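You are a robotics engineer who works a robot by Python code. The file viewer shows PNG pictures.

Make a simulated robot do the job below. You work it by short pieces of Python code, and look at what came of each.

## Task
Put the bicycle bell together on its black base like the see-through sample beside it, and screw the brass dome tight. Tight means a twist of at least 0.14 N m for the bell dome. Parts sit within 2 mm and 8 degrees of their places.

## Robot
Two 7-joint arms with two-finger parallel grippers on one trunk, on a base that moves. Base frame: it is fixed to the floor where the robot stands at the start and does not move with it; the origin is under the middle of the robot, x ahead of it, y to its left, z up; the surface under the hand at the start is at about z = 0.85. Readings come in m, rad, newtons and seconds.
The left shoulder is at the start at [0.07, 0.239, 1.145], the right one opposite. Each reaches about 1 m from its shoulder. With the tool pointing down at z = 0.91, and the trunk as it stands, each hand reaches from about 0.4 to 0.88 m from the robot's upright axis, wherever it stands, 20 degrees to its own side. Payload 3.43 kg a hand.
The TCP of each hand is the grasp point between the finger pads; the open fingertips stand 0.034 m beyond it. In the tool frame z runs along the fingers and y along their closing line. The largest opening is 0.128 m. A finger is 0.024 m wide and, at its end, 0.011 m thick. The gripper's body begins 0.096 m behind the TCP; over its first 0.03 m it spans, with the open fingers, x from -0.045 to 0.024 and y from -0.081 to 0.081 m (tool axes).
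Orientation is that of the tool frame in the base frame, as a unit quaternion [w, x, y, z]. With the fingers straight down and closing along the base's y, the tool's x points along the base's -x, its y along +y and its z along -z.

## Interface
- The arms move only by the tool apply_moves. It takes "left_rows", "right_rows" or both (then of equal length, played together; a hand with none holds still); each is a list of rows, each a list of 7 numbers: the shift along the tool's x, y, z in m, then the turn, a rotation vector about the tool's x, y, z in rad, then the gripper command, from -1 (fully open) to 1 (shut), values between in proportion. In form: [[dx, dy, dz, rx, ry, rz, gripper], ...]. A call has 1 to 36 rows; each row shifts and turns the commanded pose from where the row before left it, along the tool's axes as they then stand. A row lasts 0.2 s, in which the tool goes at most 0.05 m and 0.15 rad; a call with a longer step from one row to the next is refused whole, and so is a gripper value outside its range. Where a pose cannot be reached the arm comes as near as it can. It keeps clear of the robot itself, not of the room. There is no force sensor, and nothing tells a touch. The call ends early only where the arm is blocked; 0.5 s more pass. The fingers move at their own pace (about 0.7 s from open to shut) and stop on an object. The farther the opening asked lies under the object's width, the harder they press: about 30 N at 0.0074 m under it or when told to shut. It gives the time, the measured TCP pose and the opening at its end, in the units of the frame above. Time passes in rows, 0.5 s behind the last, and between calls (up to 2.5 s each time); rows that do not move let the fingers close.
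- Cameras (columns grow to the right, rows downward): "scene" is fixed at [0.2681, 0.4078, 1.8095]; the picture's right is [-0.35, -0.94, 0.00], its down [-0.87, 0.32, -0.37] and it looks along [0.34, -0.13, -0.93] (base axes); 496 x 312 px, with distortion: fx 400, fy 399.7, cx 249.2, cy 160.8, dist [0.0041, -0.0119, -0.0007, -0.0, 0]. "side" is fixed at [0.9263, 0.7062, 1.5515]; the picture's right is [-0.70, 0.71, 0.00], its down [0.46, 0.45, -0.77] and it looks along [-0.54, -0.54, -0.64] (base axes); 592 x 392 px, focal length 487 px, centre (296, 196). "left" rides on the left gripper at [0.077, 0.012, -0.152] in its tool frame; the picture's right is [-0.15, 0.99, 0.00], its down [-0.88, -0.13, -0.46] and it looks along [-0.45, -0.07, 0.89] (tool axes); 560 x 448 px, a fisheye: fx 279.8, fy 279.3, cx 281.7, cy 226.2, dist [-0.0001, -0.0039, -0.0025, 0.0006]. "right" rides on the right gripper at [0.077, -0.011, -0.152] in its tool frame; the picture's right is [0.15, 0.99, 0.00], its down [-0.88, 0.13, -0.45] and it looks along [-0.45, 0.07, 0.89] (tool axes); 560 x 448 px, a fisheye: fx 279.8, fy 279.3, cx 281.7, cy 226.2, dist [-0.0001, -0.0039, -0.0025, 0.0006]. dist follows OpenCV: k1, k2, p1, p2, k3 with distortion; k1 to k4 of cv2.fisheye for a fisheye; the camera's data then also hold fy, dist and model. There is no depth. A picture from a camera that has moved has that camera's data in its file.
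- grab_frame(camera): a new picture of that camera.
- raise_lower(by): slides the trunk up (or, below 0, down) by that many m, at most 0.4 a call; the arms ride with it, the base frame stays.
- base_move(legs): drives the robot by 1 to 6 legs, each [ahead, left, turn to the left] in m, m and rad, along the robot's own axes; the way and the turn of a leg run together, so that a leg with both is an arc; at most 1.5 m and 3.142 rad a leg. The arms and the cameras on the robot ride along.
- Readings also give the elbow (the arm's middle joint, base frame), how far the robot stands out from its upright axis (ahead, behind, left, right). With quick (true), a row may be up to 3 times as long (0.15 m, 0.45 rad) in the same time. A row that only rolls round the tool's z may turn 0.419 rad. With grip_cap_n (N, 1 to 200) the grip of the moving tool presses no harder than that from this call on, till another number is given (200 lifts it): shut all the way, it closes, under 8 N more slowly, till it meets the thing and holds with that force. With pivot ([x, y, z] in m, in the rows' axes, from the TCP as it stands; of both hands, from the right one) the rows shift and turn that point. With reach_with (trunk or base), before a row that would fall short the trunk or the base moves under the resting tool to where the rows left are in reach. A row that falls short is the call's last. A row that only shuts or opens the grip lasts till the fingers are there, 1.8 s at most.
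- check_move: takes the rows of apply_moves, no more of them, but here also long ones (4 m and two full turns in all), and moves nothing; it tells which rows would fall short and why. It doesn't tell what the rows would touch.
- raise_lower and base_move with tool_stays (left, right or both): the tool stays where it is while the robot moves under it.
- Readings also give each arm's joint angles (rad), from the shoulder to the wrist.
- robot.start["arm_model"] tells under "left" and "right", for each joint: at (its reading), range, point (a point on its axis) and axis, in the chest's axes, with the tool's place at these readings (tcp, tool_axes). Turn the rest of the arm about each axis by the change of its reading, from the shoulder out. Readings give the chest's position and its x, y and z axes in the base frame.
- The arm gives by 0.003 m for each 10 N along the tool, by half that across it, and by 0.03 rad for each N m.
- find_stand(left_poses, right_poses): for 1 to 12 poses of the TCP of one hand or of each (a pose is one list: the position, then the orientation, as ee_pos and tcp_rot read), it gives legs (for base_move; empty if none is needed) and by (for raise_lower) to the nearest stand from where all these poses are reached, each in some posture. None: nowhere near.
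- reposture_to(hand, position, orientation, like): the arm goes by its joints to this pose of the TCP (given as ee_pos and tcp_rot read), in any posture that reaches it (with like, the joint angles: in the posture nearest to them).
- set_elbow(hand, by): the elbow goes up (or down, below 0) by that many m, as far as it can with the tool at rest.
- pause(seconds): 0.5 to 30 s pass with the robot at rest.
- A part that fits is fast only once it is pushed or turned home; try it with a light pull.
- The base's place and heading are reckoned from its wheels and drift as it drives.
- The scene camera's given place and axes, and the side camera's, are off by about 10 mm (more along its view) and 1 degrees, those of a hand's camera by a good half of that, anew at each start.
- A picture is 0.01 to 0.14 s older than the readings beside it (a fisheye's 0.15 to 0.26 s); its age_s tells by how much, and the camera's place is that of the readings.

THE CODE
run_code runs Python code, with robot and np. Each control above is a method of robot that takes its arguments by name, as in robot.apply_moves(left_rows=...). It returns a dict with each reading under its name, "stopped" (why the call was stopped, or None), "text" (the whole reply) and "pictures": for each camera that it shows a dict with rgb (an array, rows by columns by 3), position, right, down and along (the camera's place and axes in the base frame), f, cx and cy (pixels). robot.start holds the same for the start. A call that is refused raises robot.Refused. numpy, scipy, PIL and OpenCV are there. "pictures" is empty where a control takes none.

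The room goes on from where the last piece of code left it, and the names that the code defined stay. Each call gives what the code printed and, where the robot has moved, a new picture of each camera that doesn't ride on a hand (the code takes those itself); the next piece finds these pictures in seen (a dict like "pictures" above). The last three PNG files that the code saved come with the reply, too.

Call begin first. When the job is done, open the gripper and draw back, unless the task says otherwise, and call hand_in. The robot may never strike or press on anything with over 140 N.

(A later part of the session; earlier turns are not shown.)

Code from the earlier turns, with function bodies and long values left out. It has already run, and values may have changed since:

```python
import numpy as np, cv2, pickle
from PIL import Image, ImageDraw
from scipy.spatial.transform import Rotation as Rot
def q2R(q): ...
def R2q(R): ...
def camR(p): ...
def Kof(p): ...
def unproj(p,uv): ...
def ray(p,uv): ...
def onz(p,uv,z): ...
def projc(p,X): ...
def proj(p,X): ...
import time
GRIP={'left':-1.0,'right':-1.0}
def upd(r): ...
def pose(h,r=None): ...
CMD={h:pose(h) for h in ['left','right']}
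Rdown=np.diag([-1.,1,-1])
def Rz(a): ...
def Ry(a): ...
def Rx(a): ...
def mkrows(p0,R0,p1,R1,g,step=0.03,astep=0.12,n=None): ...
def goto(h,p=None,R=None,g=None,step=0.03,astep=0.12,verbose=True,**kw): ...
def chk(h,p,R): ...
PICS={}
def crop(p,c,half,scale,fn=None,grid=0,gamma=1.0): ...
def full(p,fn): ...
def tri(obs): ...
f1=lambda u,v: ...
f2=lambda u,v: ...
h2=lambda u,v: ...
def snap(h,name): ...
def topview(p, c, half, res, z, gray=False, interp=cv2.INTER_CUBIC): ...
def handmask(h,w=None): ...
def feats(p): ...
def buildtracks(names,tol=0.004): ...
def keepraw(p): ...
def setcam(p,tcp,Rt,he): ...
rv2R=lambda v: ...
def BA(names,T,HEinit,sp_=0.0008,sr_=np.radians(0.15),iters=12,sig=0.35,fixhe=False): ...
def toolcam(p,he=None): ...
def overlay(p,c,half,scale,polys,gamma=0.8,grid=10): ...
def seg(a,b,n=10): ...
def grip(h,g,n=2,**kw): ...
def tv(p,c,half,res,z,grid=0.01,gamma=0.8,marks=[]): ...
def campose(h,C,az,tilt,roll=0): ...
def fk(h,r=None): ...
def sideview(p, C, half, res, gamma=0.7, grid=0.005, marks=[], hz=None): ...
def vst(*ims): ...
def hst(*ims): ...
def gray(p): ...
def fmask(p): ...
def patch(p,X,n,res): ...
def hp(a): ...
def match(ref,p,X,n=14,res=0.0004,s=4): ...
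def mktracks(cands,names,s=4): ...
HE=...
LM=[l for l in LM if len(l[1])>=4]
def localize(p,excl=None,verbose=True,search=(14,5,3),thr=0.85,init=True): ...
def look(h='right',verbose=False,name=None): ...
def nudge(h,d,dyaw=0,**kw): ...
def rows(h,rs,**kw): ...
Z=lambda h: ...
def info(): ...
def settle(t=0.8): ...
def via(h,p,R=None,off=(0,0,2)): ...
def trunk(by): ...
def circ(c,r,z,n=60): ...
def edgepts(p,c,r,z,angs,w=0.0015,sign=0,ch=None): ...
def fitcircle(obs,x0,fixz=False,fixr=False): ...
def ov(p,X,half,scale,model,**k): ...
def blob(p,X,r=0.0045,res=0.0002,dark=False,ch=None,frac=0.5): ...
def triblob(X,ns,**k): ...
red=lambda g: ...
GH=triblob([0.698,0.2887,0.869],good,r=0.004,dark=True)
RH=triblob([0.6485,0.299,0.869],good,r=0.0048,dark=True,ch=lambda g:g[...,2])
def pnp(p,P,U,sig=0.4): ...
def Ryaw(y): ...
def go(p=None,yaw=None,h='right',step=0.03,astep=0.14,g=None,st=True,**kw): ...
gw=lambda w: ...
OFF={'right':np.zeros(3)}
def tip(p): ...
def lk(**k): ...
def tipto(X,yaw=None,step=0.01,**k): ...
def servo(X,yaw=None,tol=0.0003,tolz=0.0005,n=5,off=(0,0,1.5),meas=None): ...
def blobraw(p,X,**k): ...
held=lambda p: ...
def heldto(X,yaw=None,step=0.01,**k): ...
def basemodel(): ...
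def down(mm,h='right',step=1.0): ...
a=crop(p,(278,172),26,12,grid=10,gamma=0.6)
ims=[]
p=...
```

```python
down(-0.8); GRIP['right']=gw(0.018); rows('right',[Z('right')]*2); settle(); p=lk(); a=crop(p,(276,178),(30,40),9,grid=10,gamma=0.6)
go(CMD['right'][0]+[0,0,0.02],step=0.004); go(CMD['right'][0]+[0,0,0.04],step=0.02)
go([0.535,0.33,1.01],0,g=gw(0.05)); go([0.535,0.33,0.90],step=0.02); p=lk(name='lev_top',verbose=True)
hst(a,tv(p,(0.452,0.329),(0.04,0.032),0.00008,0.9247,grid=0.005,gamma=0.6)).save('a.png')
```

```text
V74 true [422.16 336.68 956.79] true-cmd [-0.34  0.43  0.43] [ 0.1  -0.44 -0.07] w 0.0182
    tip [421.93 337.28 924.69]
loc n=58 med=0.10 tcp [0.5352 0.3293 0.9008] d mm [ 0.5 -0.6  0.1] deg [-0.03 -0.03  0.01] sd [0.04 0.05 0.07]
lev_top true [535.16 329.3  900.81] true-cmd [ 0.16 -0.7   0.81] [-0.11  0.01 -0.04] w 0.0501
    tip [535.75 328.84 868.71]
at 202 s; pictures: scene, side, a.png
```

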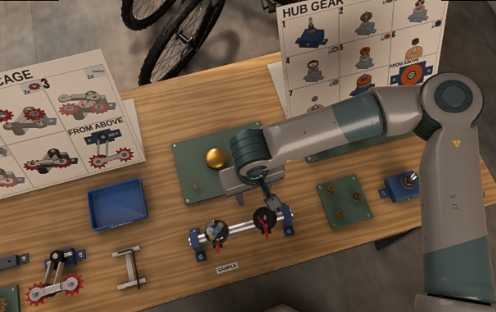

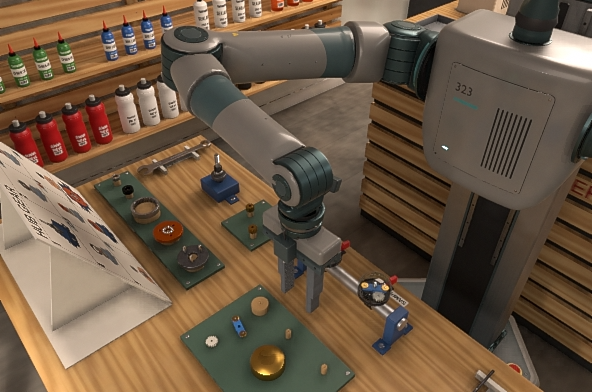

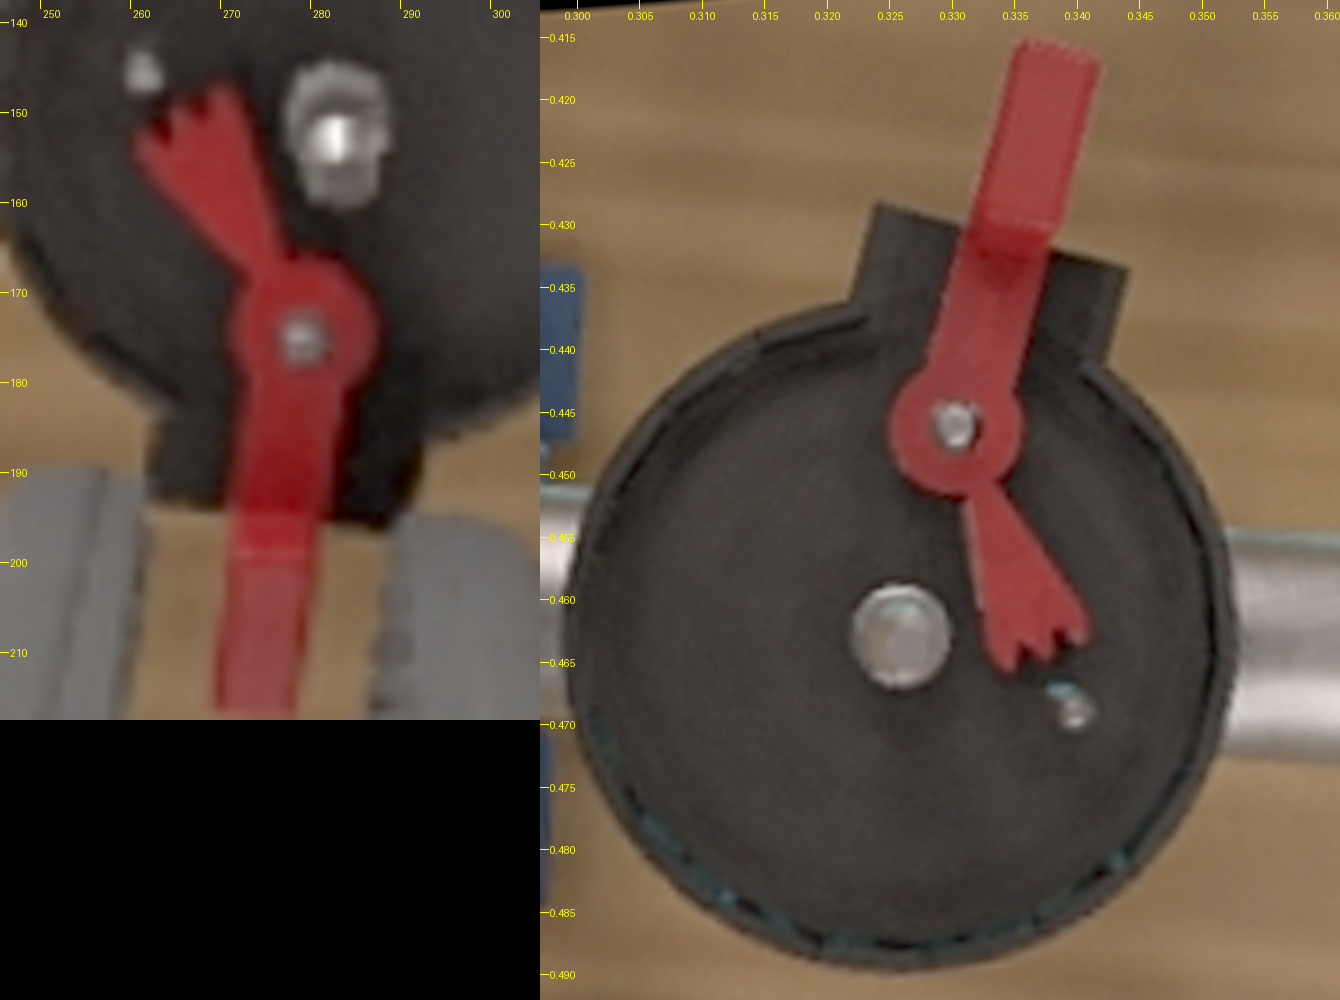

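```python
def polar(p,c,z,r0,r1,ch=None,n=720):
    if isinstance(p,str): p=PICS[p]
    a=np.arange(n)*2*np.pi/n; rr=np.linspace(r0,r1,7); A,Rr=np.meshgrid(a,rr)
    uv=proj(p,np.c_[c[0]+(Rr*np.cos(A)).ravel(),c[1]+(Rr*np.sin(A)).ravel(),np.full(A.size,z)]).astype(np.float32).reshape(7,n,2)
    G=gray(p) if ch is None else ch(p['rgb'].astype(np.float32))
    return a,cv2.remap(G,uv[...,0],uv[...,1],cv2.INTER_CUBIC).mean(0)
def phase(p,c,z,r0=0.0082,r1=0.0096,N=18,rng=None,ch=None,show=False):
    a,v=polar(p,c,z,r0,r1,ch); w=np.ones_like(a)
    if rng is not None:
        w=np.zeros_like(a)
        for lo,hi in rng:
            t=((np.degrees(a)-lo)%360)/(hi-lo); w+=np.where(t<1,np.sin(np.pi*t)**2,0)
    v=v-(v*w).sum()/w.sum()
    F=lambda N:(v*w*np.exp(1j*N*a)).sum()/w.sum()
    if show: print({k:round(abs(F(k)),1) for k in range(max(2,N-4),N+5)})
    f=F(N); return round((np.degrees(np.angle(f))/N)%(360/N),2),round(abs(f),1)
print('sample wheel',phase('R3',[0.4754,0.4487],0.930,rng=[(-70,140)],show=True))
print('tray wheel',phase('V51',GH[0],0.8688,show=True),phase('R6',GH[0],0.8688))
go([0.535,0.33,1.0],step=0.02); r=go([0.698,0.289,0.97],-121,g=gw(0.032)); print(r['right_joint angles']); p=lk(verbose=True)
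go([0.698,0.289,0.92],step=0.02); p=lk(verbose=True); full(p,'a.png')
Gc=onz(p,blobraw(p,GH[0],r=0.004,dark=True),0.8688); print(Gc,phase(p,Gc,0.8688,show=True))
tv(p,Gc,0.016,0.00005,0.8688,grid=0.005).save('b.png')
```

```text
{14: np.float64(2.9), 15: np.float64(3.6), 16: np.float64(8.8), 17: np.float64(18.2), 18: np.float64(23.3), 19: np.float64(19.4), 20: np.float64(10.2), 21: np.float64(3.1), 22: np.float64(0.8)}
sample wheel (np.float64(19.4), np.float64(23.3))
{14: np.float64(0.4), 15: np.float64(0.8), 16: np.float64(1.2), 17: np.float64(10.8), 18: np.float64(13.2), 19: np.float64(11.6), 20: np.float64(3.6), 21: np.float64(1.0), 22: np.float64(0.5)}
tray wheel (np.float64(11.21), np.float64(13.2)) (np.float64(11.36), np.float64(6.2))
[1.857, 0.419, -1.868, 1.447, -1.288, 1.431, -0.07]
loc n=12 med=0.25 tcp [0.6983 0.2892 0.971 ] d mm [-0.5 -0.7  1.2] deg [-0.13  0.14 -0.15] sd [0.33 0.47 0.39]
V76 true [698.3  289.17 971.03] true-cmd [0.3  0.17 1.03] [-0.04  0.08  0.3 ] w 0.0322
    tip [697.6  288.83 938.93]
loc n=10 med=0.33 tcp [0.6981 0.2879 0.9216] d mm [-1.2  0.1  0.6] deg [-0.04  0.02 -0.02] sd [0.25 0.35 0.34]
V77 true [698.1  287.95 921.61] true-cmd [ 0.1  -1.05  1.61] [ 0.05  0.1  -0.24] w 0.0322
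    tip [697.4  287.67 889.51]
{14: np.float64(0.8), 15: np.float64(0.5), 16: np.float64(1.1), 17: np.float64(2.5), 18: np.float64(13.0), 19: np.float64(1.2), 20: np.float64(1.2), 21: np.float64(0.9), 22: np.float64(1.0)}
[0.698  0.2885 0.8688] (np.float64(11.27), np.float64(13.0))
at 211 s; pictures: scene, side, a.png, b.png
```

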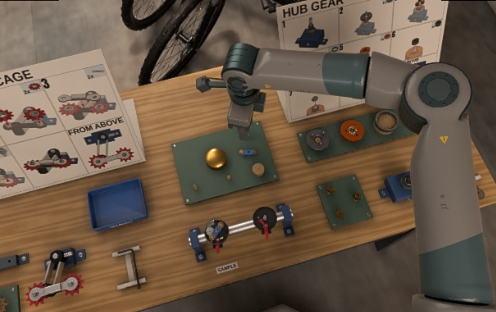

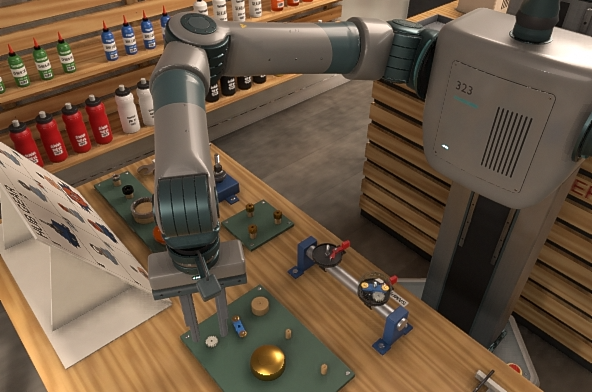

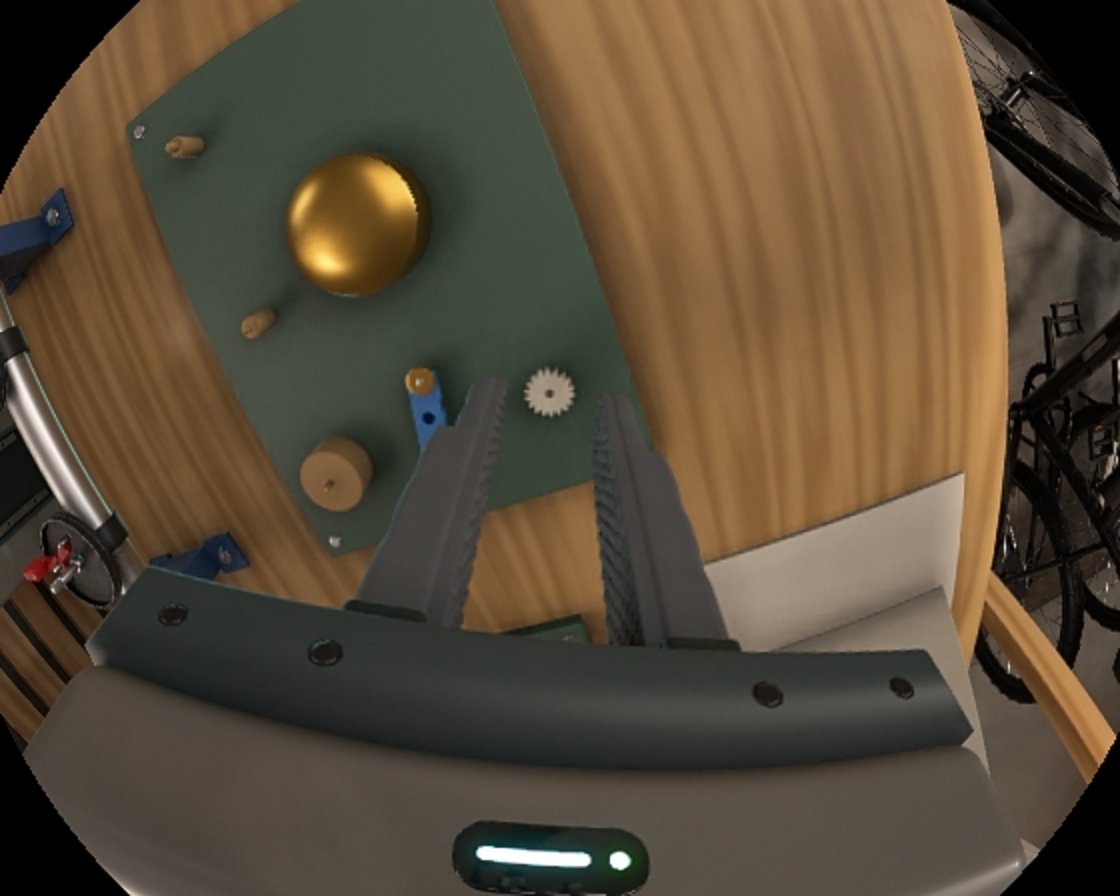

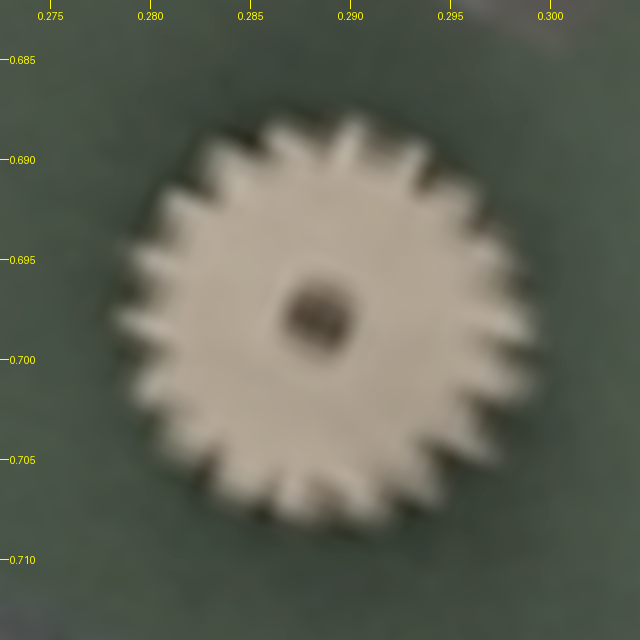

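```python
LMgear=(GH[0],['V51','R6','R1']); LMrot=(RH[0],['V51','R6','R1']); LM+= [LMgear,LMrot]
yg=-128.6
ux=Ryaw(yg)[:,0]
G2=np.r_[0.698,0.2886,0.8647]+0.002*ux
tipto(G2+[0,0,0.012],yg); p=lk(verbose=True)
tipto(G2,step=0.004); p=lk(verbose=True)
p=servo(G2,tol=0.0004,n=3); print(G2*1e3)
crop(p,(275,205),40,12,'a.png',grid=10)
```

```text
loc n=10 med=0.28 tcp [0.6996 0.2905 0.9068] d mm [-0.6  0.4 -0.8] deg [-0.01 -0.01 -0.08] sd [0.23 0.26 0.48]
V78 true [699.61 290.54 906.8 ] true-cmd [-0.22 -0.89 -0.4 ] [ 0.33  0.01 -0.16] w 0.0322
    tip [698.91 290.51 874.7 ]
loc n=6 med=0.35 tcp [0.7009 0.2907 0.8971] d mm [-0.9 -0.5  0.5] deg [ 0.09  0.06 -0.03] sd [0.41 0.33 0.55]
V79 true [700.88 290.75 897.09] true-cmd [ 0.72 -0.53 -0.11] [ 0.43  0.14 -0.1 ] w 0.0322
    tip [700.12 290.77 864.99]
V80 true [699.22 290.39 897.1 ] true-cmd [-0.33 -0.46  0.1 ] [ 0.32  0.11 -0.22] w 0.0322
    tip [698.48 290.35 865.  ]
few landmarks 5
    tip [701.08 290.59 862.87]
V82 true [698.51 289.72 899.25] true-cmd [ 0.25 -0.56  0.64] [ 0.24 -0.03 -0.15] w 0.0322
    tip [697.83 289.64 867.15]
servo err mm [ 1.41  0.52 -2.45]
[699.2478 290.163  864.7   ]
at 220 s; pictures: scene, side, a.png
```

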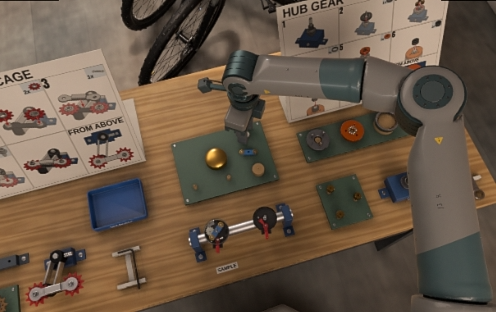

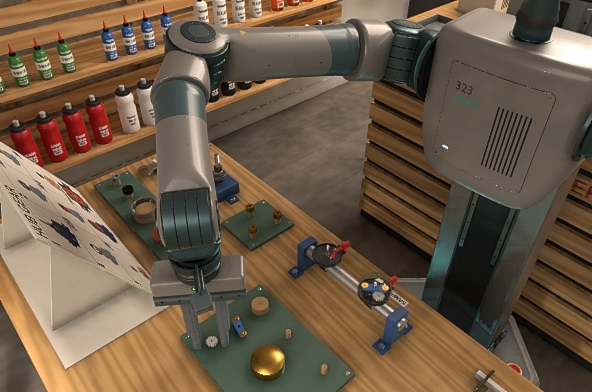

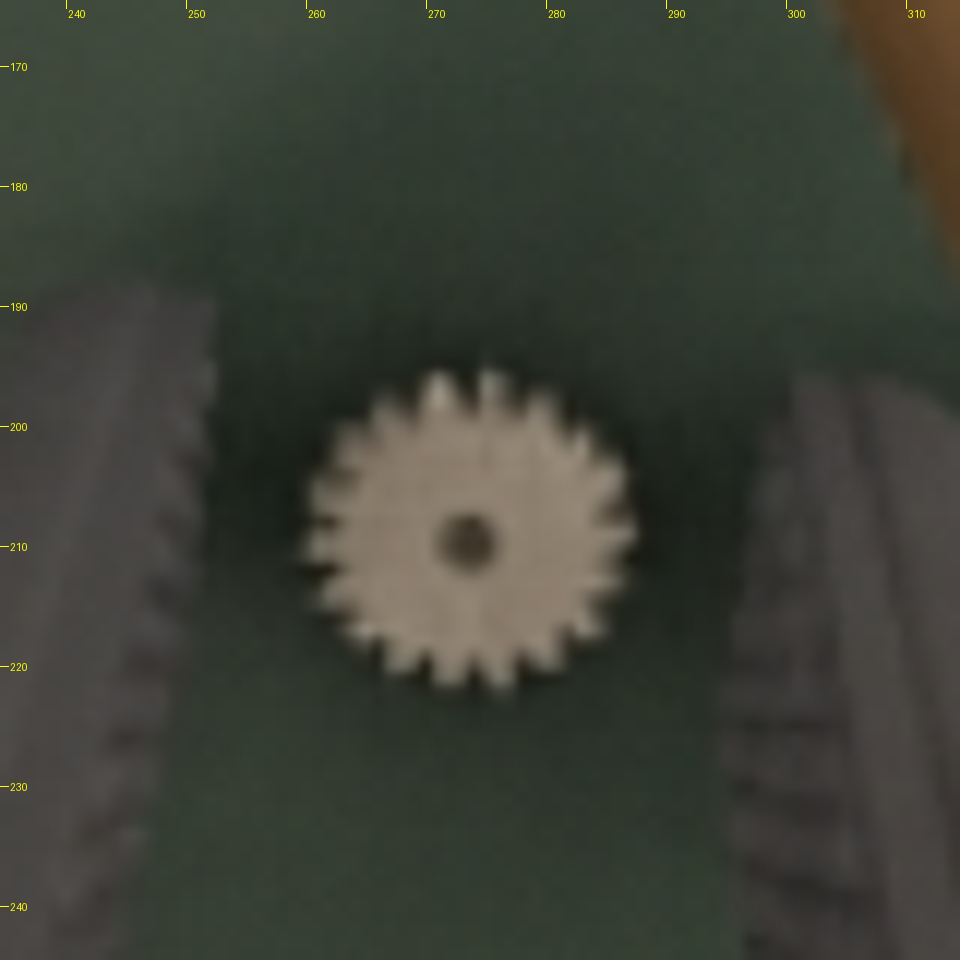

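```python
ZT=0.8517; DR=0.0008; DC=(0.635,0.375); DH=(0.285,0.40)
def woodmap(p):
    im,uv,xs,ys=topview(p,DC,DH,DR,ZT,interp=cv2.INTER_LINEAR); f=im.astype(np.float32)+2
    ok=cv2.remap(fmask(p),uv[...,0],uv[...,1],cv2.INTER_NEAREST)>0
    fb=cv2.GaussianBlur(f,(0,0),1.0); a=fb[...,0]/fb[...,1]; b=fb[...,1]/fb[...,2]
    X,Y=np.meshgrid(xs,ys,indexing='ij'); o=p['position']; el=(o[2]-ZT)/np.sqrt((X-o[0])**2+(Y-o[1])**2+(o[2]-ZT)**2)
    ok&=(a>1.2)&(a<1.6)&(b>1.25)&(b<2.1)&(fb[...,0]>45)&(el>0.55)
    ok=cv2.erode(ok.astype(np.uint8),np.ones((7,7),np.uint8)).astype(np.float32)
    L=np.log(f[...,0]+f[...,1]); gb=lambda s:cv2.GaussianBlur(L*ok,(0,0),s)/(cv2.GaussianBlur(ok,(0,0),s)+1e-6)
    return gb(1.5)-gb(5),cv2.erode(ok,np.ones((11,11),np.uint8))>0,xs,ys
keys=['R1','R2','R3','R4','R5','R6','R7','R8','R9','R10','R11','R12','R13','G0','V1','lev_top','V60']
st=[]
for n in keys:
    B,ok,wxs,wys=woodmap(PICS[n]); st.append(np.where(ok,B,np.nan))
st=np.array(st); import warnings; warnings.simplefilter('ignore')
WM=np.nanmedian(st,0); WN=np.isfinite(st).sum(0); WM=np.nan_to_num(WM).astype(np.float32)
WOK=cv2.erode((WN>=3).astype(np.uint8),np.ones((5,5),np.uint8))>0
WX,WY=np.meshgrid(wxs,wys,indexing='ij')
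WOK&=~((WX>0.555)&(WX<0.75)&(WY>0.238)&(WY<0.492))&(WX>0.35+0.06*(WY-0.1)+0.012)&(WX<0.915)
gx,gy=np.gradient(WM,DR)
Image.fromarray(np.clip(128+WM*1500*WOK,0,255).astype(np.uint8)).save('a.png')
def woodeq(p,x,ap):
    ap(x); B,ok,_,_=woodmap(p); ok&=WOK; ok[1::2]=False; ok[:,1::2]=False
    if ok.sum()<200: return np.zeros((6,6)),np.zeros(6),0
    P=np.c_[WX[ok],WY[ok],np.full(ok.sum(),ZT)]; m=WM[ok]; b=B[ok]; g=np.c_[gx[ok],gy[ok]]
    o0=p['position'].copy(); dcam=(P-o0)@camR(p); J=[]
    for k in range(6):
        d=np.zeros(6); d[k]=1e-5; ap(x+d); o=p['position']; dd=dcam@camR(p).T; Q=o+dd*((ZT-o[2])/dd[:,2:3]); J.append(((Q-P)[:,:2]*g).sum(1)/1e-5)
    ap(x); J=np.array(J).T; gain=np.clip(np.sqrt((b*b).sum()/(m*m).sum()),0.5,1.5); r=b/gain-m
    s=1.48*np.median(np.abs(r)); w=1/(1+(r/(2*s))**2)/s**2/12.
    return (J*w[:,None]).T@J,(J*w[:,None]).T@r,ok.sum()
def localize(p,excl=None,verbose=True,search=(14,5,3),thr=0.85,init=True,wood=True):
    if isinstance(p,str): p=PICS[p]
    keepraw(p); he=HE[p['hand']]; P0,R0=p['raw']; x=np.zeros(6)
    def ap(x): setcam(p,P0+x[:3],rv2R(x[3:])@R0,he)
    pw=1/np.r_[[0.0009]*3,np.radians([0.2,0.2,0.5])]**2
    for s in search:
        ap(x); Xs=[];U=[]
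        for X,ns in LM:
            uv=proj(p,X)[0]
            if not(8<uv[0]<552 and 8<uv[1]<440) or fmask(p)[int(uv[1]),int(uv[0])]==0: continue
            d=p['position']-X; d/=np.linalg.norm(d)
            ns=[n for n in ns if n!=excl]
            n=max(ns,key=lambda n:(PICS[n]['position']-X)@d/np.linalg.norm(PICS[n]['position']-X)-0.3*np.linalg.norm(PICS[n]['position']-X))
            m=match(PICS[n],p,X,s=s)
            if m and m[1]>thr: Xs.append(X);U.append(m[0])
        Xs=np.array(Xs).reshape(-1,3);U=np.array(U).reshape(-1,2)
        for c in ([2,1,0.5] if s>5 else [0.4,0.35]):
            H=np.diag(pw); g=-pw*x; nw=0
            if len(Xs):
                ap(x); r=proj(p,Xs)-U; w=np.repeat(1/(1+(np.linalg.norm(r,axis=1)/c)**2),2)/0.22**2; J=[]
                for k in range(6):
                    d=np.zeros(6); d[k]=1e-6; ap(x+d); J.append(((proj(p,Xs)-U-r)/1e-6).ravel())
                J=np.array(J).T; H=H+(J*w[:,None]).T@J; g=g-(J*w[:,None]).T@r.ravel()
            if wood and c<1.5:
                Hw,gw_,nw=woodeq(p,x,ap); H=H+Hw; g=g+gw_
            x=x+np.linalg.solve(H,g)
    ap(x); r0=np.linalg.norm(proj(p,Xs)-U,axis=1) if len(Xs) else [0]
    sdv=np.sqrt(np.diag(np.linalg.inv(H)))
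    if verbose or sdv[:3].max()>0.0004: print('loc n=%d nw=%d med=%.2f'%(len(Xs),nw,np.median(r0)),'tcp',(p['T'][0]*1e3).round(2),'d mm',(x[:3]*1e3).round(1),'deg',np.degrees(x[3:]).round(2),'sd',(sdv[:3]*1e3).round(2))
    return p['T']
for n in ['V69','held1','V77','V78','V79','V80','V81','V82']:
    q=dict(PICS[n]); T0=q['T']; t0=time.time(); localize(q); print(n,((q['T'][0]-T0[0])*1e3).round(2),'true-cmd',((q['T'][0]-q['cmd'][0])*1e3).round(2),np.degrees(Rot.from_matrix(q['T'][1]@q['cmd'][1].T).as_rotvec()).round(2),round(time.time()-t0,1))
    if n in ('V77','V78','V79','V80','V81','V82'): print('   gear',onz(q,blobraw(q,GH[0],r=0.004,dark=True),0.8688)*1e3)
```

```text
loc n=86 nw=30668 med=0.21 tcp [422.48 336.17 962.64] d mm [-0.3  0.5  0.3] deg [ 0.12 -0.04 -0.05] sd [0.05 0.04 0.03]
V69 [ 0.09 -0.09  0.19] true-cmd [-0.02 -0.08  0.87] [ 0.25 -0.4  -0.06] 2.1
loc n=14 nw=20192 med=0.48 tcp [580.84 309.61 912.45] d mm [-0.7  0.2 -0.4] deg [ 0.07 -0.05 -0.07] sd [0.02 0.07 0.02]
held1 [-0.01  0.16  0.05] true-cmd [ 0.09 -0.04  1.43] [ 0.19 -0.25  0.04] 1.4
loc n=11 nw=18273 med=0.39 tcp [698.04 288.23 921.14] d mm [-1.3  0.3  0.1] deg [ 0.02 -0.02  0.05] sd [0.03 0.07 0.03]
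V77 [-0.06  0.28 -0.47] true-cmd [ 0.04 -0.77  1.14] [ 0.11  0.05 -0.17] 1.4
   gear [698.0667 288.9469 868.8   ]
loc n=9 nw=16547 med=0.31 tcp [699.99 290.49 906.82] d mm [-0.2  0.3 -0.8] deg [ 0.01  0.01 -0.08] sd [0.03 0.07 0.03]
V78 [ 0.38 -0.05  0.02] true-cmd [ 0.16 -0.94 -0.38] [ 0.35  0.04 -0.16] 1.6
   gear [697.972  288.7993 868.8   ]
loc n=5 nw=15191 med=0.42 tcp [700.53 290.77 897.14] d mm [-1.2 -0.5  0.5] deg [ 0.02 -0.03 -0.09] sd [0.03 0.08 0.03]
V79 [-0.35  0.03  0.05] true-cmd [ 0.37 -0.5  -0.06] [ 0.36  0.04 -0.16] 1.6
   gear [698.0656 288.789  868.8   ]
loc n=7 nw=15194 med=0.36 tcp [699.69 290.44 897.2 ] d mm [ 0.4  0.1 -0.4] deg [ 0.02 -0.06 -0.04] sd [0.03 0.07 0.03]
V80 [0.46 0.06 0.11] true-cmd [ 0.14 -0.4   0.21] [ 0.35  0.04 -0.16] 1.4
   gear [698.0277 288.8335 868.8   ]
loc n=4 nw=15115 med=0.48 tcp [701.09 290.24 896.85] d mm [-0.7 -0.4  1.9] deg [ 0.03  0.08 -0.04] sd [0.03 0.08 0.03]
V81 [-0.66 -0.39  1.87] true-cmd [ 1.   -0.48  0.06] [ 0.36  0.04 -0.15] 1.3
   gear [697.9847 288.7997 868.8   ]
loc n=9 nw=15323 med=0.33 tcp [698.88 289.58 898.9 ] d mm [-1.1 -1.  -0.2] deg [ 0.08 -0.01 -0.12] sd [0.03 0.07 0.03]
V82 [ 0.37 -0.15 -0.35] true-cmd [ 0.63 -0.71  0.28] [ 0.35  0.05 -0.15] 1.5
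   gear [697.9839 288.8923 868.8   ]
at 220 s; pictures: a.png
```

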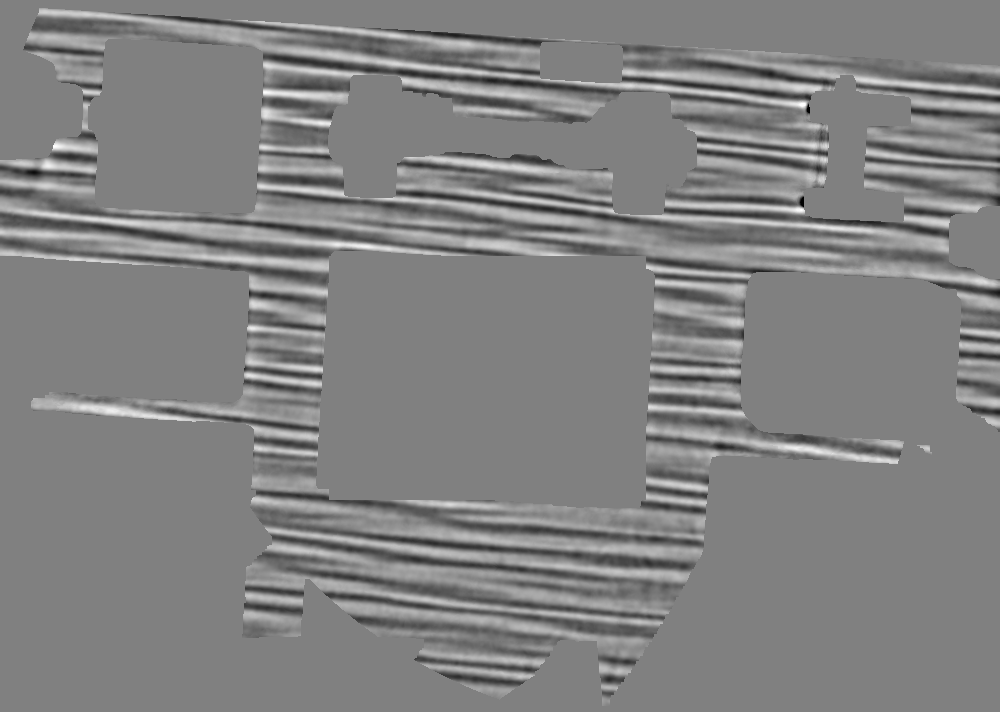

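```python
Gc=np.array([0.69802,0.28883,0.8688]); G2=np.r_[Gc[:2],0.8647]+0.002*ux
OFF['right']=np.array([0.45,-0.55,0.05])*1e-3
tipto(G2,step=0.002); p=lk(); print(G2*1e3)
p=servo(G2,tol=0.0005,tolz=0.0004,n=3)
GRIP['right']=1; r=rows('right',[Z('right')],grip_cap_n=7); settle(1.5)
p=lk(name='held2'); crop(p,(275,205),40,12,'a.png',grid=10)
Xh=onz(p,blobraw(p,Gc,r=0.004,dark=True),0.8688); HELD=p['T'][1].T@(Xh-p['T'][0]); print(Xh*1e3,HELD*1e3,phase(p,Xh,0.8688))
```

```text
V83 true [699.38 289.67 897.44] true-cmd [-0.12 -1.49  0.69] [ 0.36  0.05 -0.16] w 0.0322
    tip [698.67 289.66 865.34]
[699.2678 290.393  864.7   ]
V84 true [700.05 291.02 896.61] true-cmd [ 0.13 -0.65  0.3 ] [ 0.36  0.04 -0.16] w 0.0322
    tip [699.34 291.01 864.51]
V85 true [699.86 290.69 897.05] true-cmd [-0.02 -0.56  0.61] [ 0.36  0.04 -0.15] w 0.0322
    tip [699.15 290.67 864.95]
servo err mm [ 0.12 -0.28 -0.25]
held2 true [699.4  290.28 897.44] true-cmd [-0.47 -0.96  1.  ] [ 0.05 -0.17 -0.16] w 0.0191
    tip [698.81 290.1  865.34]
[697.8214 288.0632 868.8   ] [-2.7944  0.1086 28.6355] (np.float64(11.01), np.float64(6.8))
at 228 s; pictures: scene, side, a.png
```

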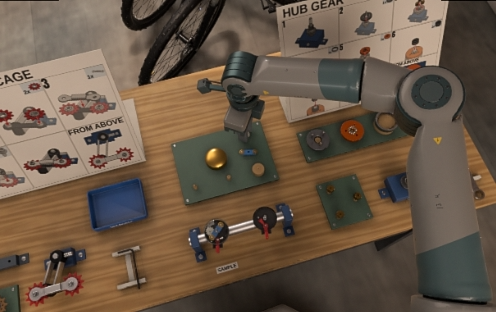

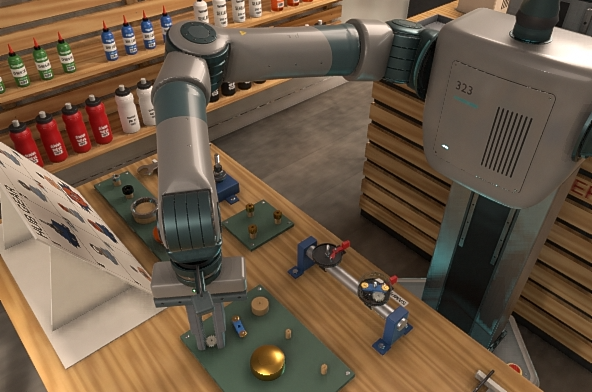

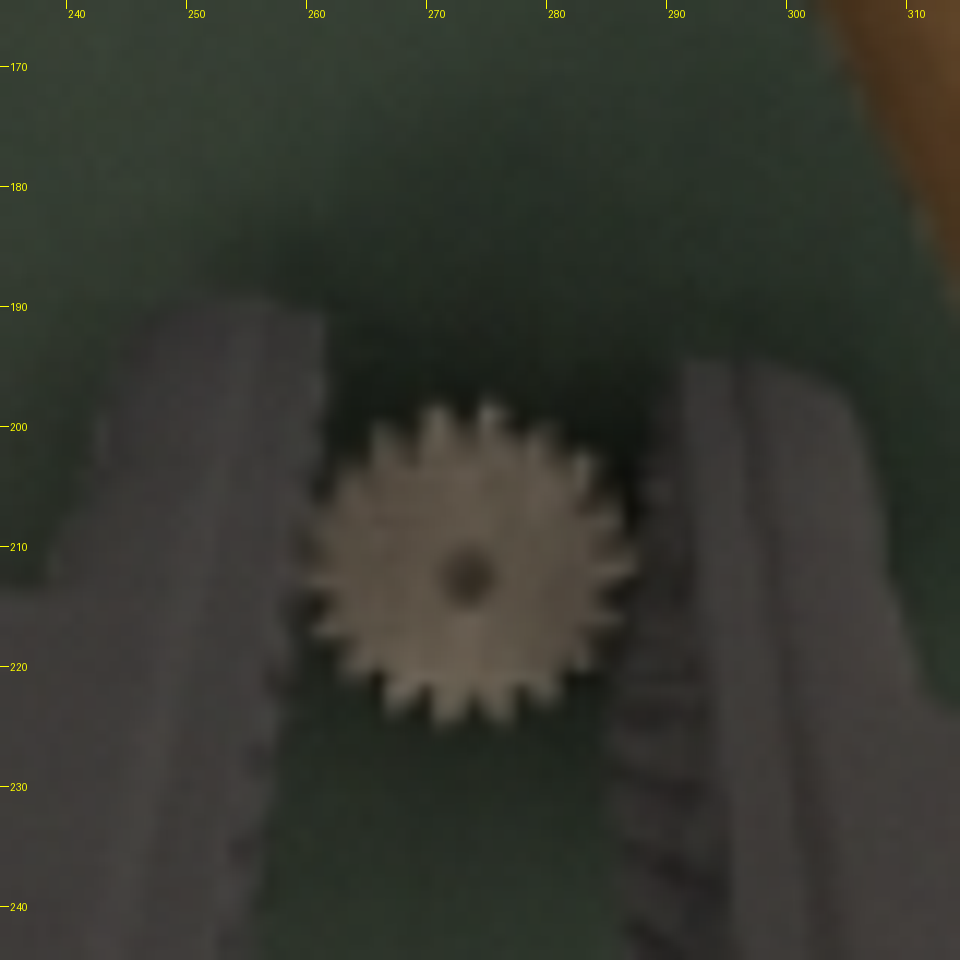

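```python
a=PICS['V85']; b=PICS['held2']
ua=blobraw(a,Gc,r=0.004,dark=True); ub=blobraw(b,Gc,r=0.004,dark=True); print(ua,ub)
print(a['T'][1].T@(onz(a,ua,0.8688)-a['T'][0])*1e3)
localize(dict(b))
print(a['raw'][0],b['raw'][0],np.degrees(Rot.from_matrix(b['raw'][1]@a['raw'][1].T).as_rotvec()))
go(CMD['right'][0]+[0,0,0.006],step=0.002); p=lk(verbose=True); print(blobraw(p,held(p),r=0.004,dark=True))
go(CMD['right'][0]+[0,0,0.08],step=0.015); p=lk(verbose=True); print(blobraw(p,held(p),r=0.004,dark=True))
hst(crop(a,(274,210),24,12,grid=10,gamma=0.7),crop(p,(274,210),24,12,grid=10,gamma=0.7)).save('a.png')
```

```text
[273.138  212.7022] [273.566  212.6216]
[-2.7222 -0.1985 28.24  ]
loc n=7 nw=15048 med=0.30 tcp [699.4  290.28 897.44] d mm [ 0.9 -0.5 -0.1] deg [ 0.05 -0.07 -0.08] sd [0.03 0.07 0.03]
[0.6994 0.29   0.8963] [0.6985 0.2907 0.8975] [-0.2463 -0.1496  0.0021]
loc n=7 nw=15718 med=0.40 tcp [699.51 291.15 902.28] d mm [ 0.1 -1.2  1.1] deg [ 0.04  0.09 -0.18] sd [0.03 0.08 0.03]
V87 true [699.51 291.15 902.28] true-cmd [-0.36 -0.09 -0.16] [ 0.04 -0.18 -0.15] w 0.0191
    tip [698.93 290.96 870.17]
[273.5455 212.5786]
loc n=11 nw=24452 med=0.31 tcp [699.07 289.31 983.55] d mm [-0.8 -0.9  1.8] deg [ 0.05 -0.01  0.02] sd [0.04 0.07 0.03]
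V88 true [699.07 289.31 983.55] true-cmd [-0.81 -1.94  1.11] [ 0.05 -0.18 -0.16] w 0.0191
    tip [698.48 289.12 951.45]
[273.5278 212.5552]
at 233 s; pictures: scene, side, a.png
```

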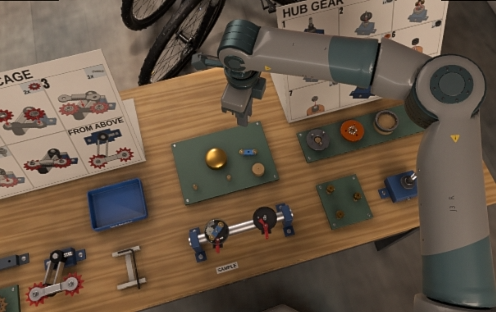

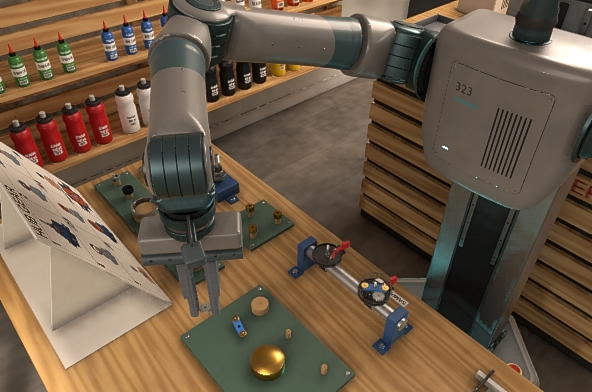

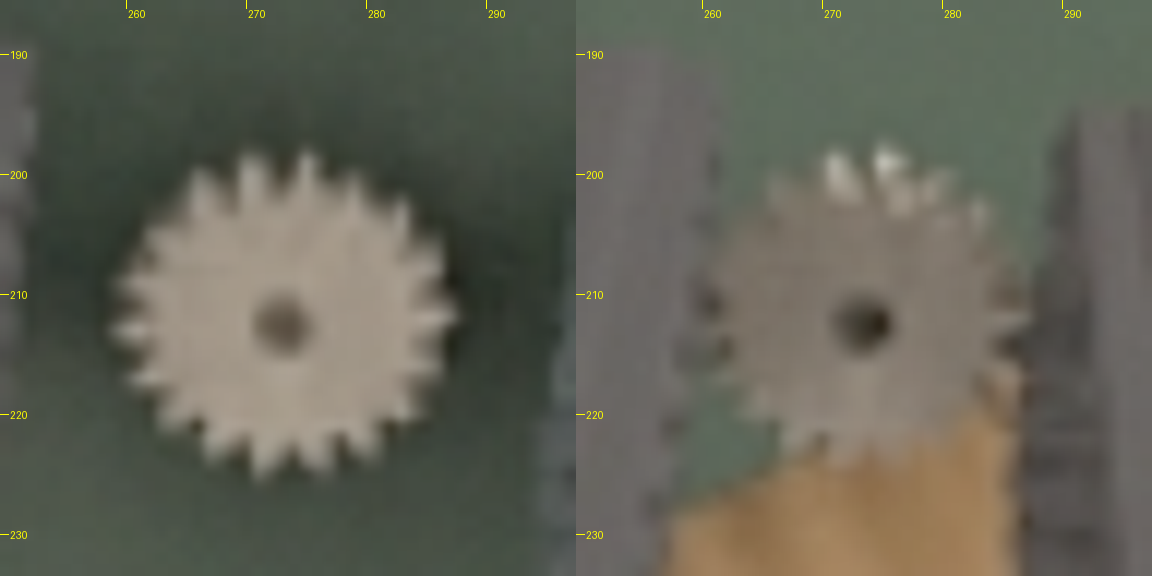

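```python
uvg=blobraw(p,held(p),r=0.004,dark=True)
def intool(uv,z,h='right'):
    q=toolcam(PICS['R1'] if h=='right' else PICS['L1']); return onz(q,uv,z)
HELD=intool((273.5,212.58),0.0284); print(HELD*1e3)
print(go([0.56,0.40,1.22],check=True))
r=go([0.56,0.40,1.22]); print(r['right_joint angles'])
CMD['left']=pose('left'); grip('left',1,4)
Gp=np.array([0.56,0.40,1.22])+Ryaw(yg)@HELD
def leftview(G,az,tilt,roll,el=55,dist=0.13):
    R=Rz(az)@Ry(-tilt)@Rdown@Rz(roll); d=Rz(az)@np.array([np.cos(np.radians(el)),0,np.sin(np.radians(el))])
    return G-dist*d-R@HE['left'][0],R
for az in(-30,-50,-70):
  for tilt,roll in[(110,90),(110,-90),(95,90),(95,-90)]:
    pp,R=leftview(Gp,az,tilt,roll); p0,R0=CMD['left']
    print(az,tilt,roll,pp,robot.check_move(left_rows=mkrows(p0,R0,pp,R,1,n=20))['text'][:230])
```

```text
[-2.6637  0.0492 28.4   ]
every row is in reach
[2.243, 0.272, -1.676, 1.51, -0.937, 1.691, 0.344]
-30 110 90 [0.5829 0.2932 1.1256] left hand would fall short: row 9, 10, 11, 12, 13, 14, 15, 17, 18, 19, 20 (row 9: joint 4 at its end (1 is at the shoulder); short by 0.015 m and 0.07 rad; another posture of the arm reaches the last pose; with reach_with the robo
-30 110 -90 [0.6538 0.4333 1.1493] left hand would fall short: row 20 (row 20: joint 1, 2 at its end (1 is at the shoulder); short by 0.026 m and 0.105 rad; another posture of the arm reaches the last pose; with reach_with the robot looks for a place from which the
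-30 95 90 [0.5876 0.2905 1.0859] left hand would fall short: row 10, 11, 12, 13, 14, 16, 17, 18, 19, 20 (row 10: joint 4 at its end (1 is at the shoulder); short by 0.016 m and 0.07 rad; another posture of the arm reaches the last pose; with reach_with the robot 
-30 95 -90 [0.6641 0.4274 1.111 ] left hand would fall short: row 20 (row 20: joint 1, 2, 5 at its end (1 is at the shoulder); short by 0.022 m and 0.07 rad; another posture of the arm reaches the last pose; with reach_with the robot looks for a place from which t
-50 110 90 [0.5456 0.2911 1.1256] left hand would fall short: row 8, 9, 10, 11, 12, 13, 14, 15, 16, 17, 18, 19, 20 (row 8: joint 4 at its end (1 is at the shoulder); short by 0.018 m and 0.07 rad; another posture of the arm reaches the last pose; with reach_with t
-50 110 -90 [0.6602 0.3985 1.1493] left hand would fall short: row 20 (row 20: joint 1, 2 at its end (1 is at the shoulder); short by 0.02 m and 0.07 rad; another posture of the arm reaches the last pose; with reach_with the robot looks for a place from which the r
-50 95 90 [0.5491 0.287  1.0859] left hand would fall short: row 9, 10, 11, 12, 13, 14, 15, 16, 17, 18, 19, 20 (row 9: joint 4 at its end (1 is at the shoulder); short by 0.032 m and 0.122 rad; another posture of the arm reaches the last pose; with reach_with the
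-50 95 -90 [0.6678 0.3894 1.111 ] left hand would fall short: row 20 (row 20: joint 1, 2 at its end (1 is at the shoulder); short by 0.014 m and 0.035 rad; another posture of the arm reaches the last pose; with reach_with the robot looks for a place from which the
-70 110 90 [0.5099 0.3019 1.1256] left hand would fall short: row 8, 9, 10, 11, 12, 13, 14, 15, 16, 17, 18, 19, 20 (row 8: joint 4 at its end (1 is at the shoulder); short by 0.031 m and 0.14 rad; another posture of the arm reaches the last pose; with reach_with t
-70 110 -90 [0.6543 0.3637 1.1493] left hand would fall short: row 15, 16, 17, 18, 19, 20 (row 15: joint 1, 5 at its end (1 is at the shoulder); short by 0.021 m and 0.07 rad; another posture of the arm reaches the last pose; with reach_with the robot looks for a p
-70 95 90 [0.5117 0.2968 1.0859] left hand would fall short: row 8, 9, 10, 11, 12, 13, 14, 15, 16, 17, 18, 19, 20 (row 8: joint 4 at its end (1 is at the shoulder); short by 0.015 m and 0.07 rad; another posture of the arm reaches the last pose; with reach_with t
-70 95 -90 [0.6583 0.3525 1.111 ] left hand would fall short: row 17, 18, 19, 20 (row 17: joint 1, 5 at its end (1 is at the shoulder); short by 0.032 m and 0.087 rad; another posture of the arm reaches the last pose; with reach_with the robot looks for a place fr
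at 238 s; pictures: scene, side
```

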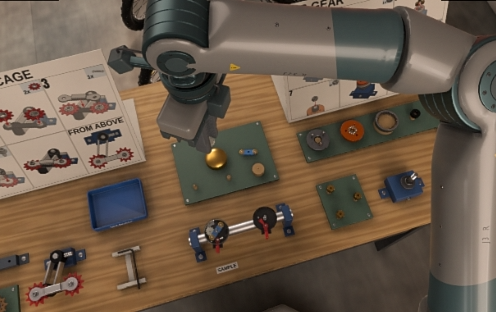

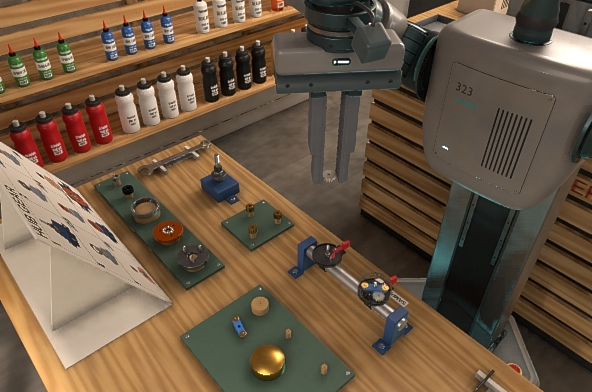

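```python
go([0.56,0.33,1.22])
Gp=np.array([0.56,0.50,1.19])
print(go(Gp-Ryaw(yg)@HELD,check=True))
for az,tilt,roll in[(-50,95,-90),(-50,88,-90),(-40,90,-90)]:
    pp,R=leftview(Gp,az,tilt,roll,el=48); p0,R0=CMD['left']
    t=robot.check_move(left_rows=mkrows(p0,R0,pp,R,1,n=20))['text']; print(az,tilt,roll,pp,t[:230])
    if 'every row' in t: break
if 'every row' in t:
    mid=pp+[-0.05,0.08,0.09]
    r=goto('left',mid,R); print(fk('left')[3:],r['left_joint angles'])
```

```text
every row is in reach
-50 95 -90 [0.6614 0.5011 1.1193] every row is in reach
left at [0.6098 0.583  1.2094] err mm [-1.6  1.9  0.1] rot err deg [0.07 0.03 0.  ] w 0.0
[[0.2662 1.0351 1.2396]
 [0.3463 0.9569 1.2279]
 [0.4559 0.7592 1.1916]
 [0.4911 0.7173 1.1963]
 [0.6069 0.579  1.2119]] [-0.977, 1.988, 1.007, 2.295, 2.405, 0.311, 0.906]
at 244 s; pictures: scene, side
```

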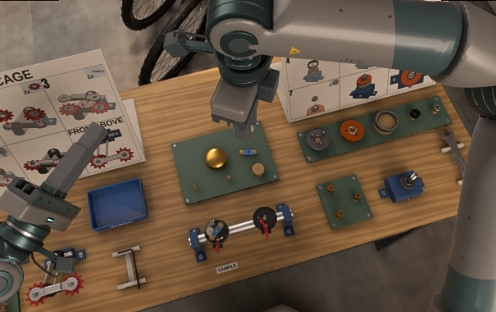

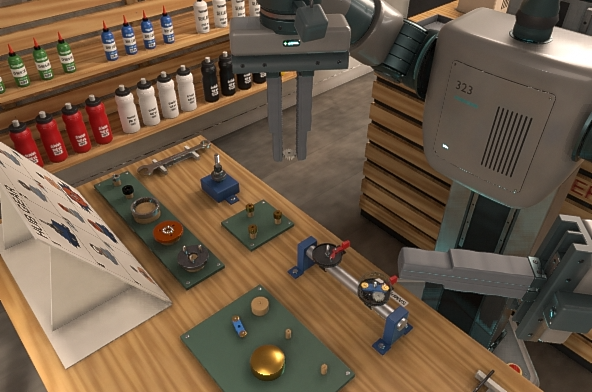

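```python
LPOSE=(pp,R)
r=goto('left',pp,R,step=0.02); print(fk('left')[3:])
go(Gp-Ryaw(yg)@HELD+[0,-0.04,0.01],step=0.02)
go(Gp-Ryaw(yg)@HELD,step=0.01)
p=snap('left','U1'); full(p,'a.png'); keepraw(p); tp,Rt=pose('right'); Gt=tp+Rt@HELD
crop(p,proj(p,Gt)[0],45,11,'b.png',grid=10,gamma=0.7)
```

```text
left at [0.6629 0.5014 1.1187] err mm [ 1.5  0.3 -0.6] rot err deg [ 0.3   0.12 -0.02] w 0.0
[[0.382  0.9377 1.2808]
 [0.4435 0.8618 1.2247]
 [0.5079 0.6802 1.1012]
 [0.5431 0.6383 1.1059]
 [0.6591 0.5001 1.1214]]
at 253 s; pictures: scene, side, a.png, b.png
```

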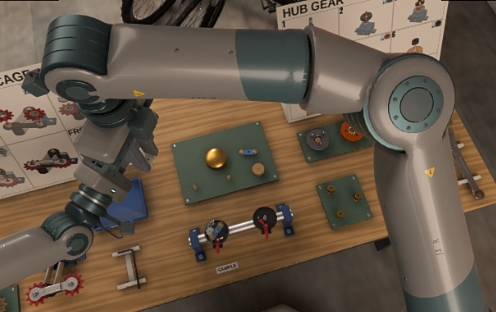

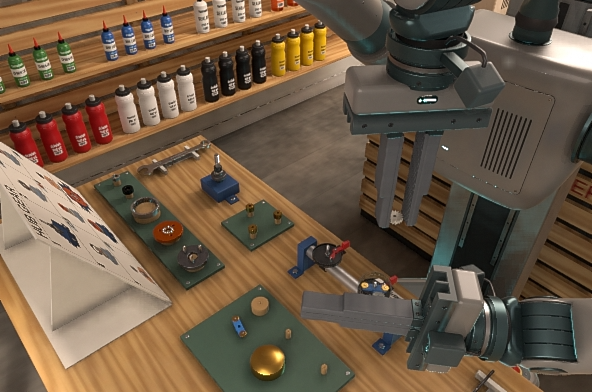

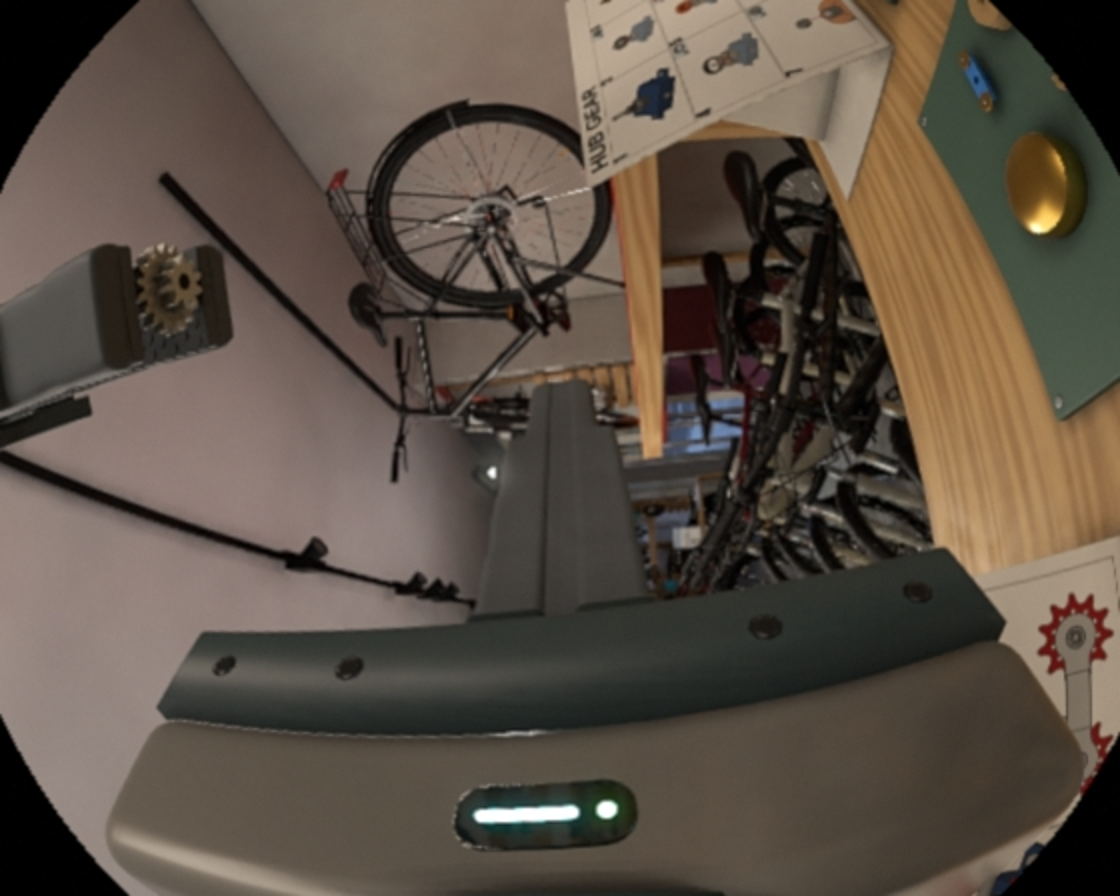

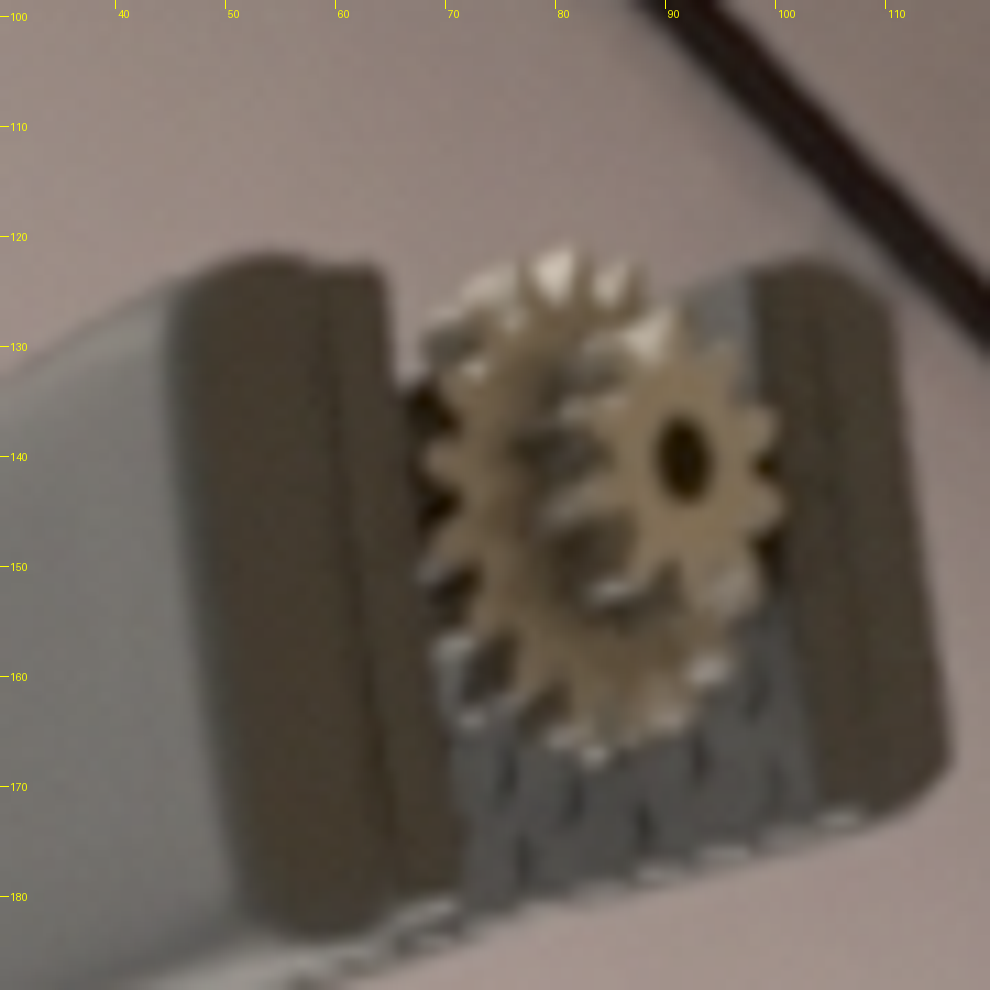

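```python
def under(p,uv,Xpred,half=0.016,res=0.00005,gamma=0.7):
    o=p['position']; X=o+ray(p,uv)[0]*np.linalg.norm(Xpred-o)
    return X,tv(p,X,half,res,X[2],grid=0.005,gamma=gamma)
p=PICS['U1']; Xb,im=under(p,(91.7,140.3),Gt-[0,0,0.0085]); print(Xb-Gt); im.save('a.png')
print('tool x az',np.degrees(np.arctan2(Rt[1,0],Rt[0,0])))
rb=lambda g:g[...,0]-g[...,2]
for N in (9,10,11): print(N,phase(p,Xb,Xb[2],0.0043,0.0056,N=N),phase(p,Xb,Xb[2],0.0043,0.0056,N=N,ch=rb))
```

```text
[ 0.0017  0.     -0.0096]
tool x az 51.33582197865061
9 (np.float64(18.49), np.float64(2.0)) (np.float64(24.85), np.float64(0.2))
10 (np.float64(20.55), np.float64(6.0)) (np.float64(19.77), np.float64(2.4))
11 (np.float64(22.75), np.float64(1.8)) (np.float64(10.88), np.float64(0.1))
at 253 s; pictures: a.png
```

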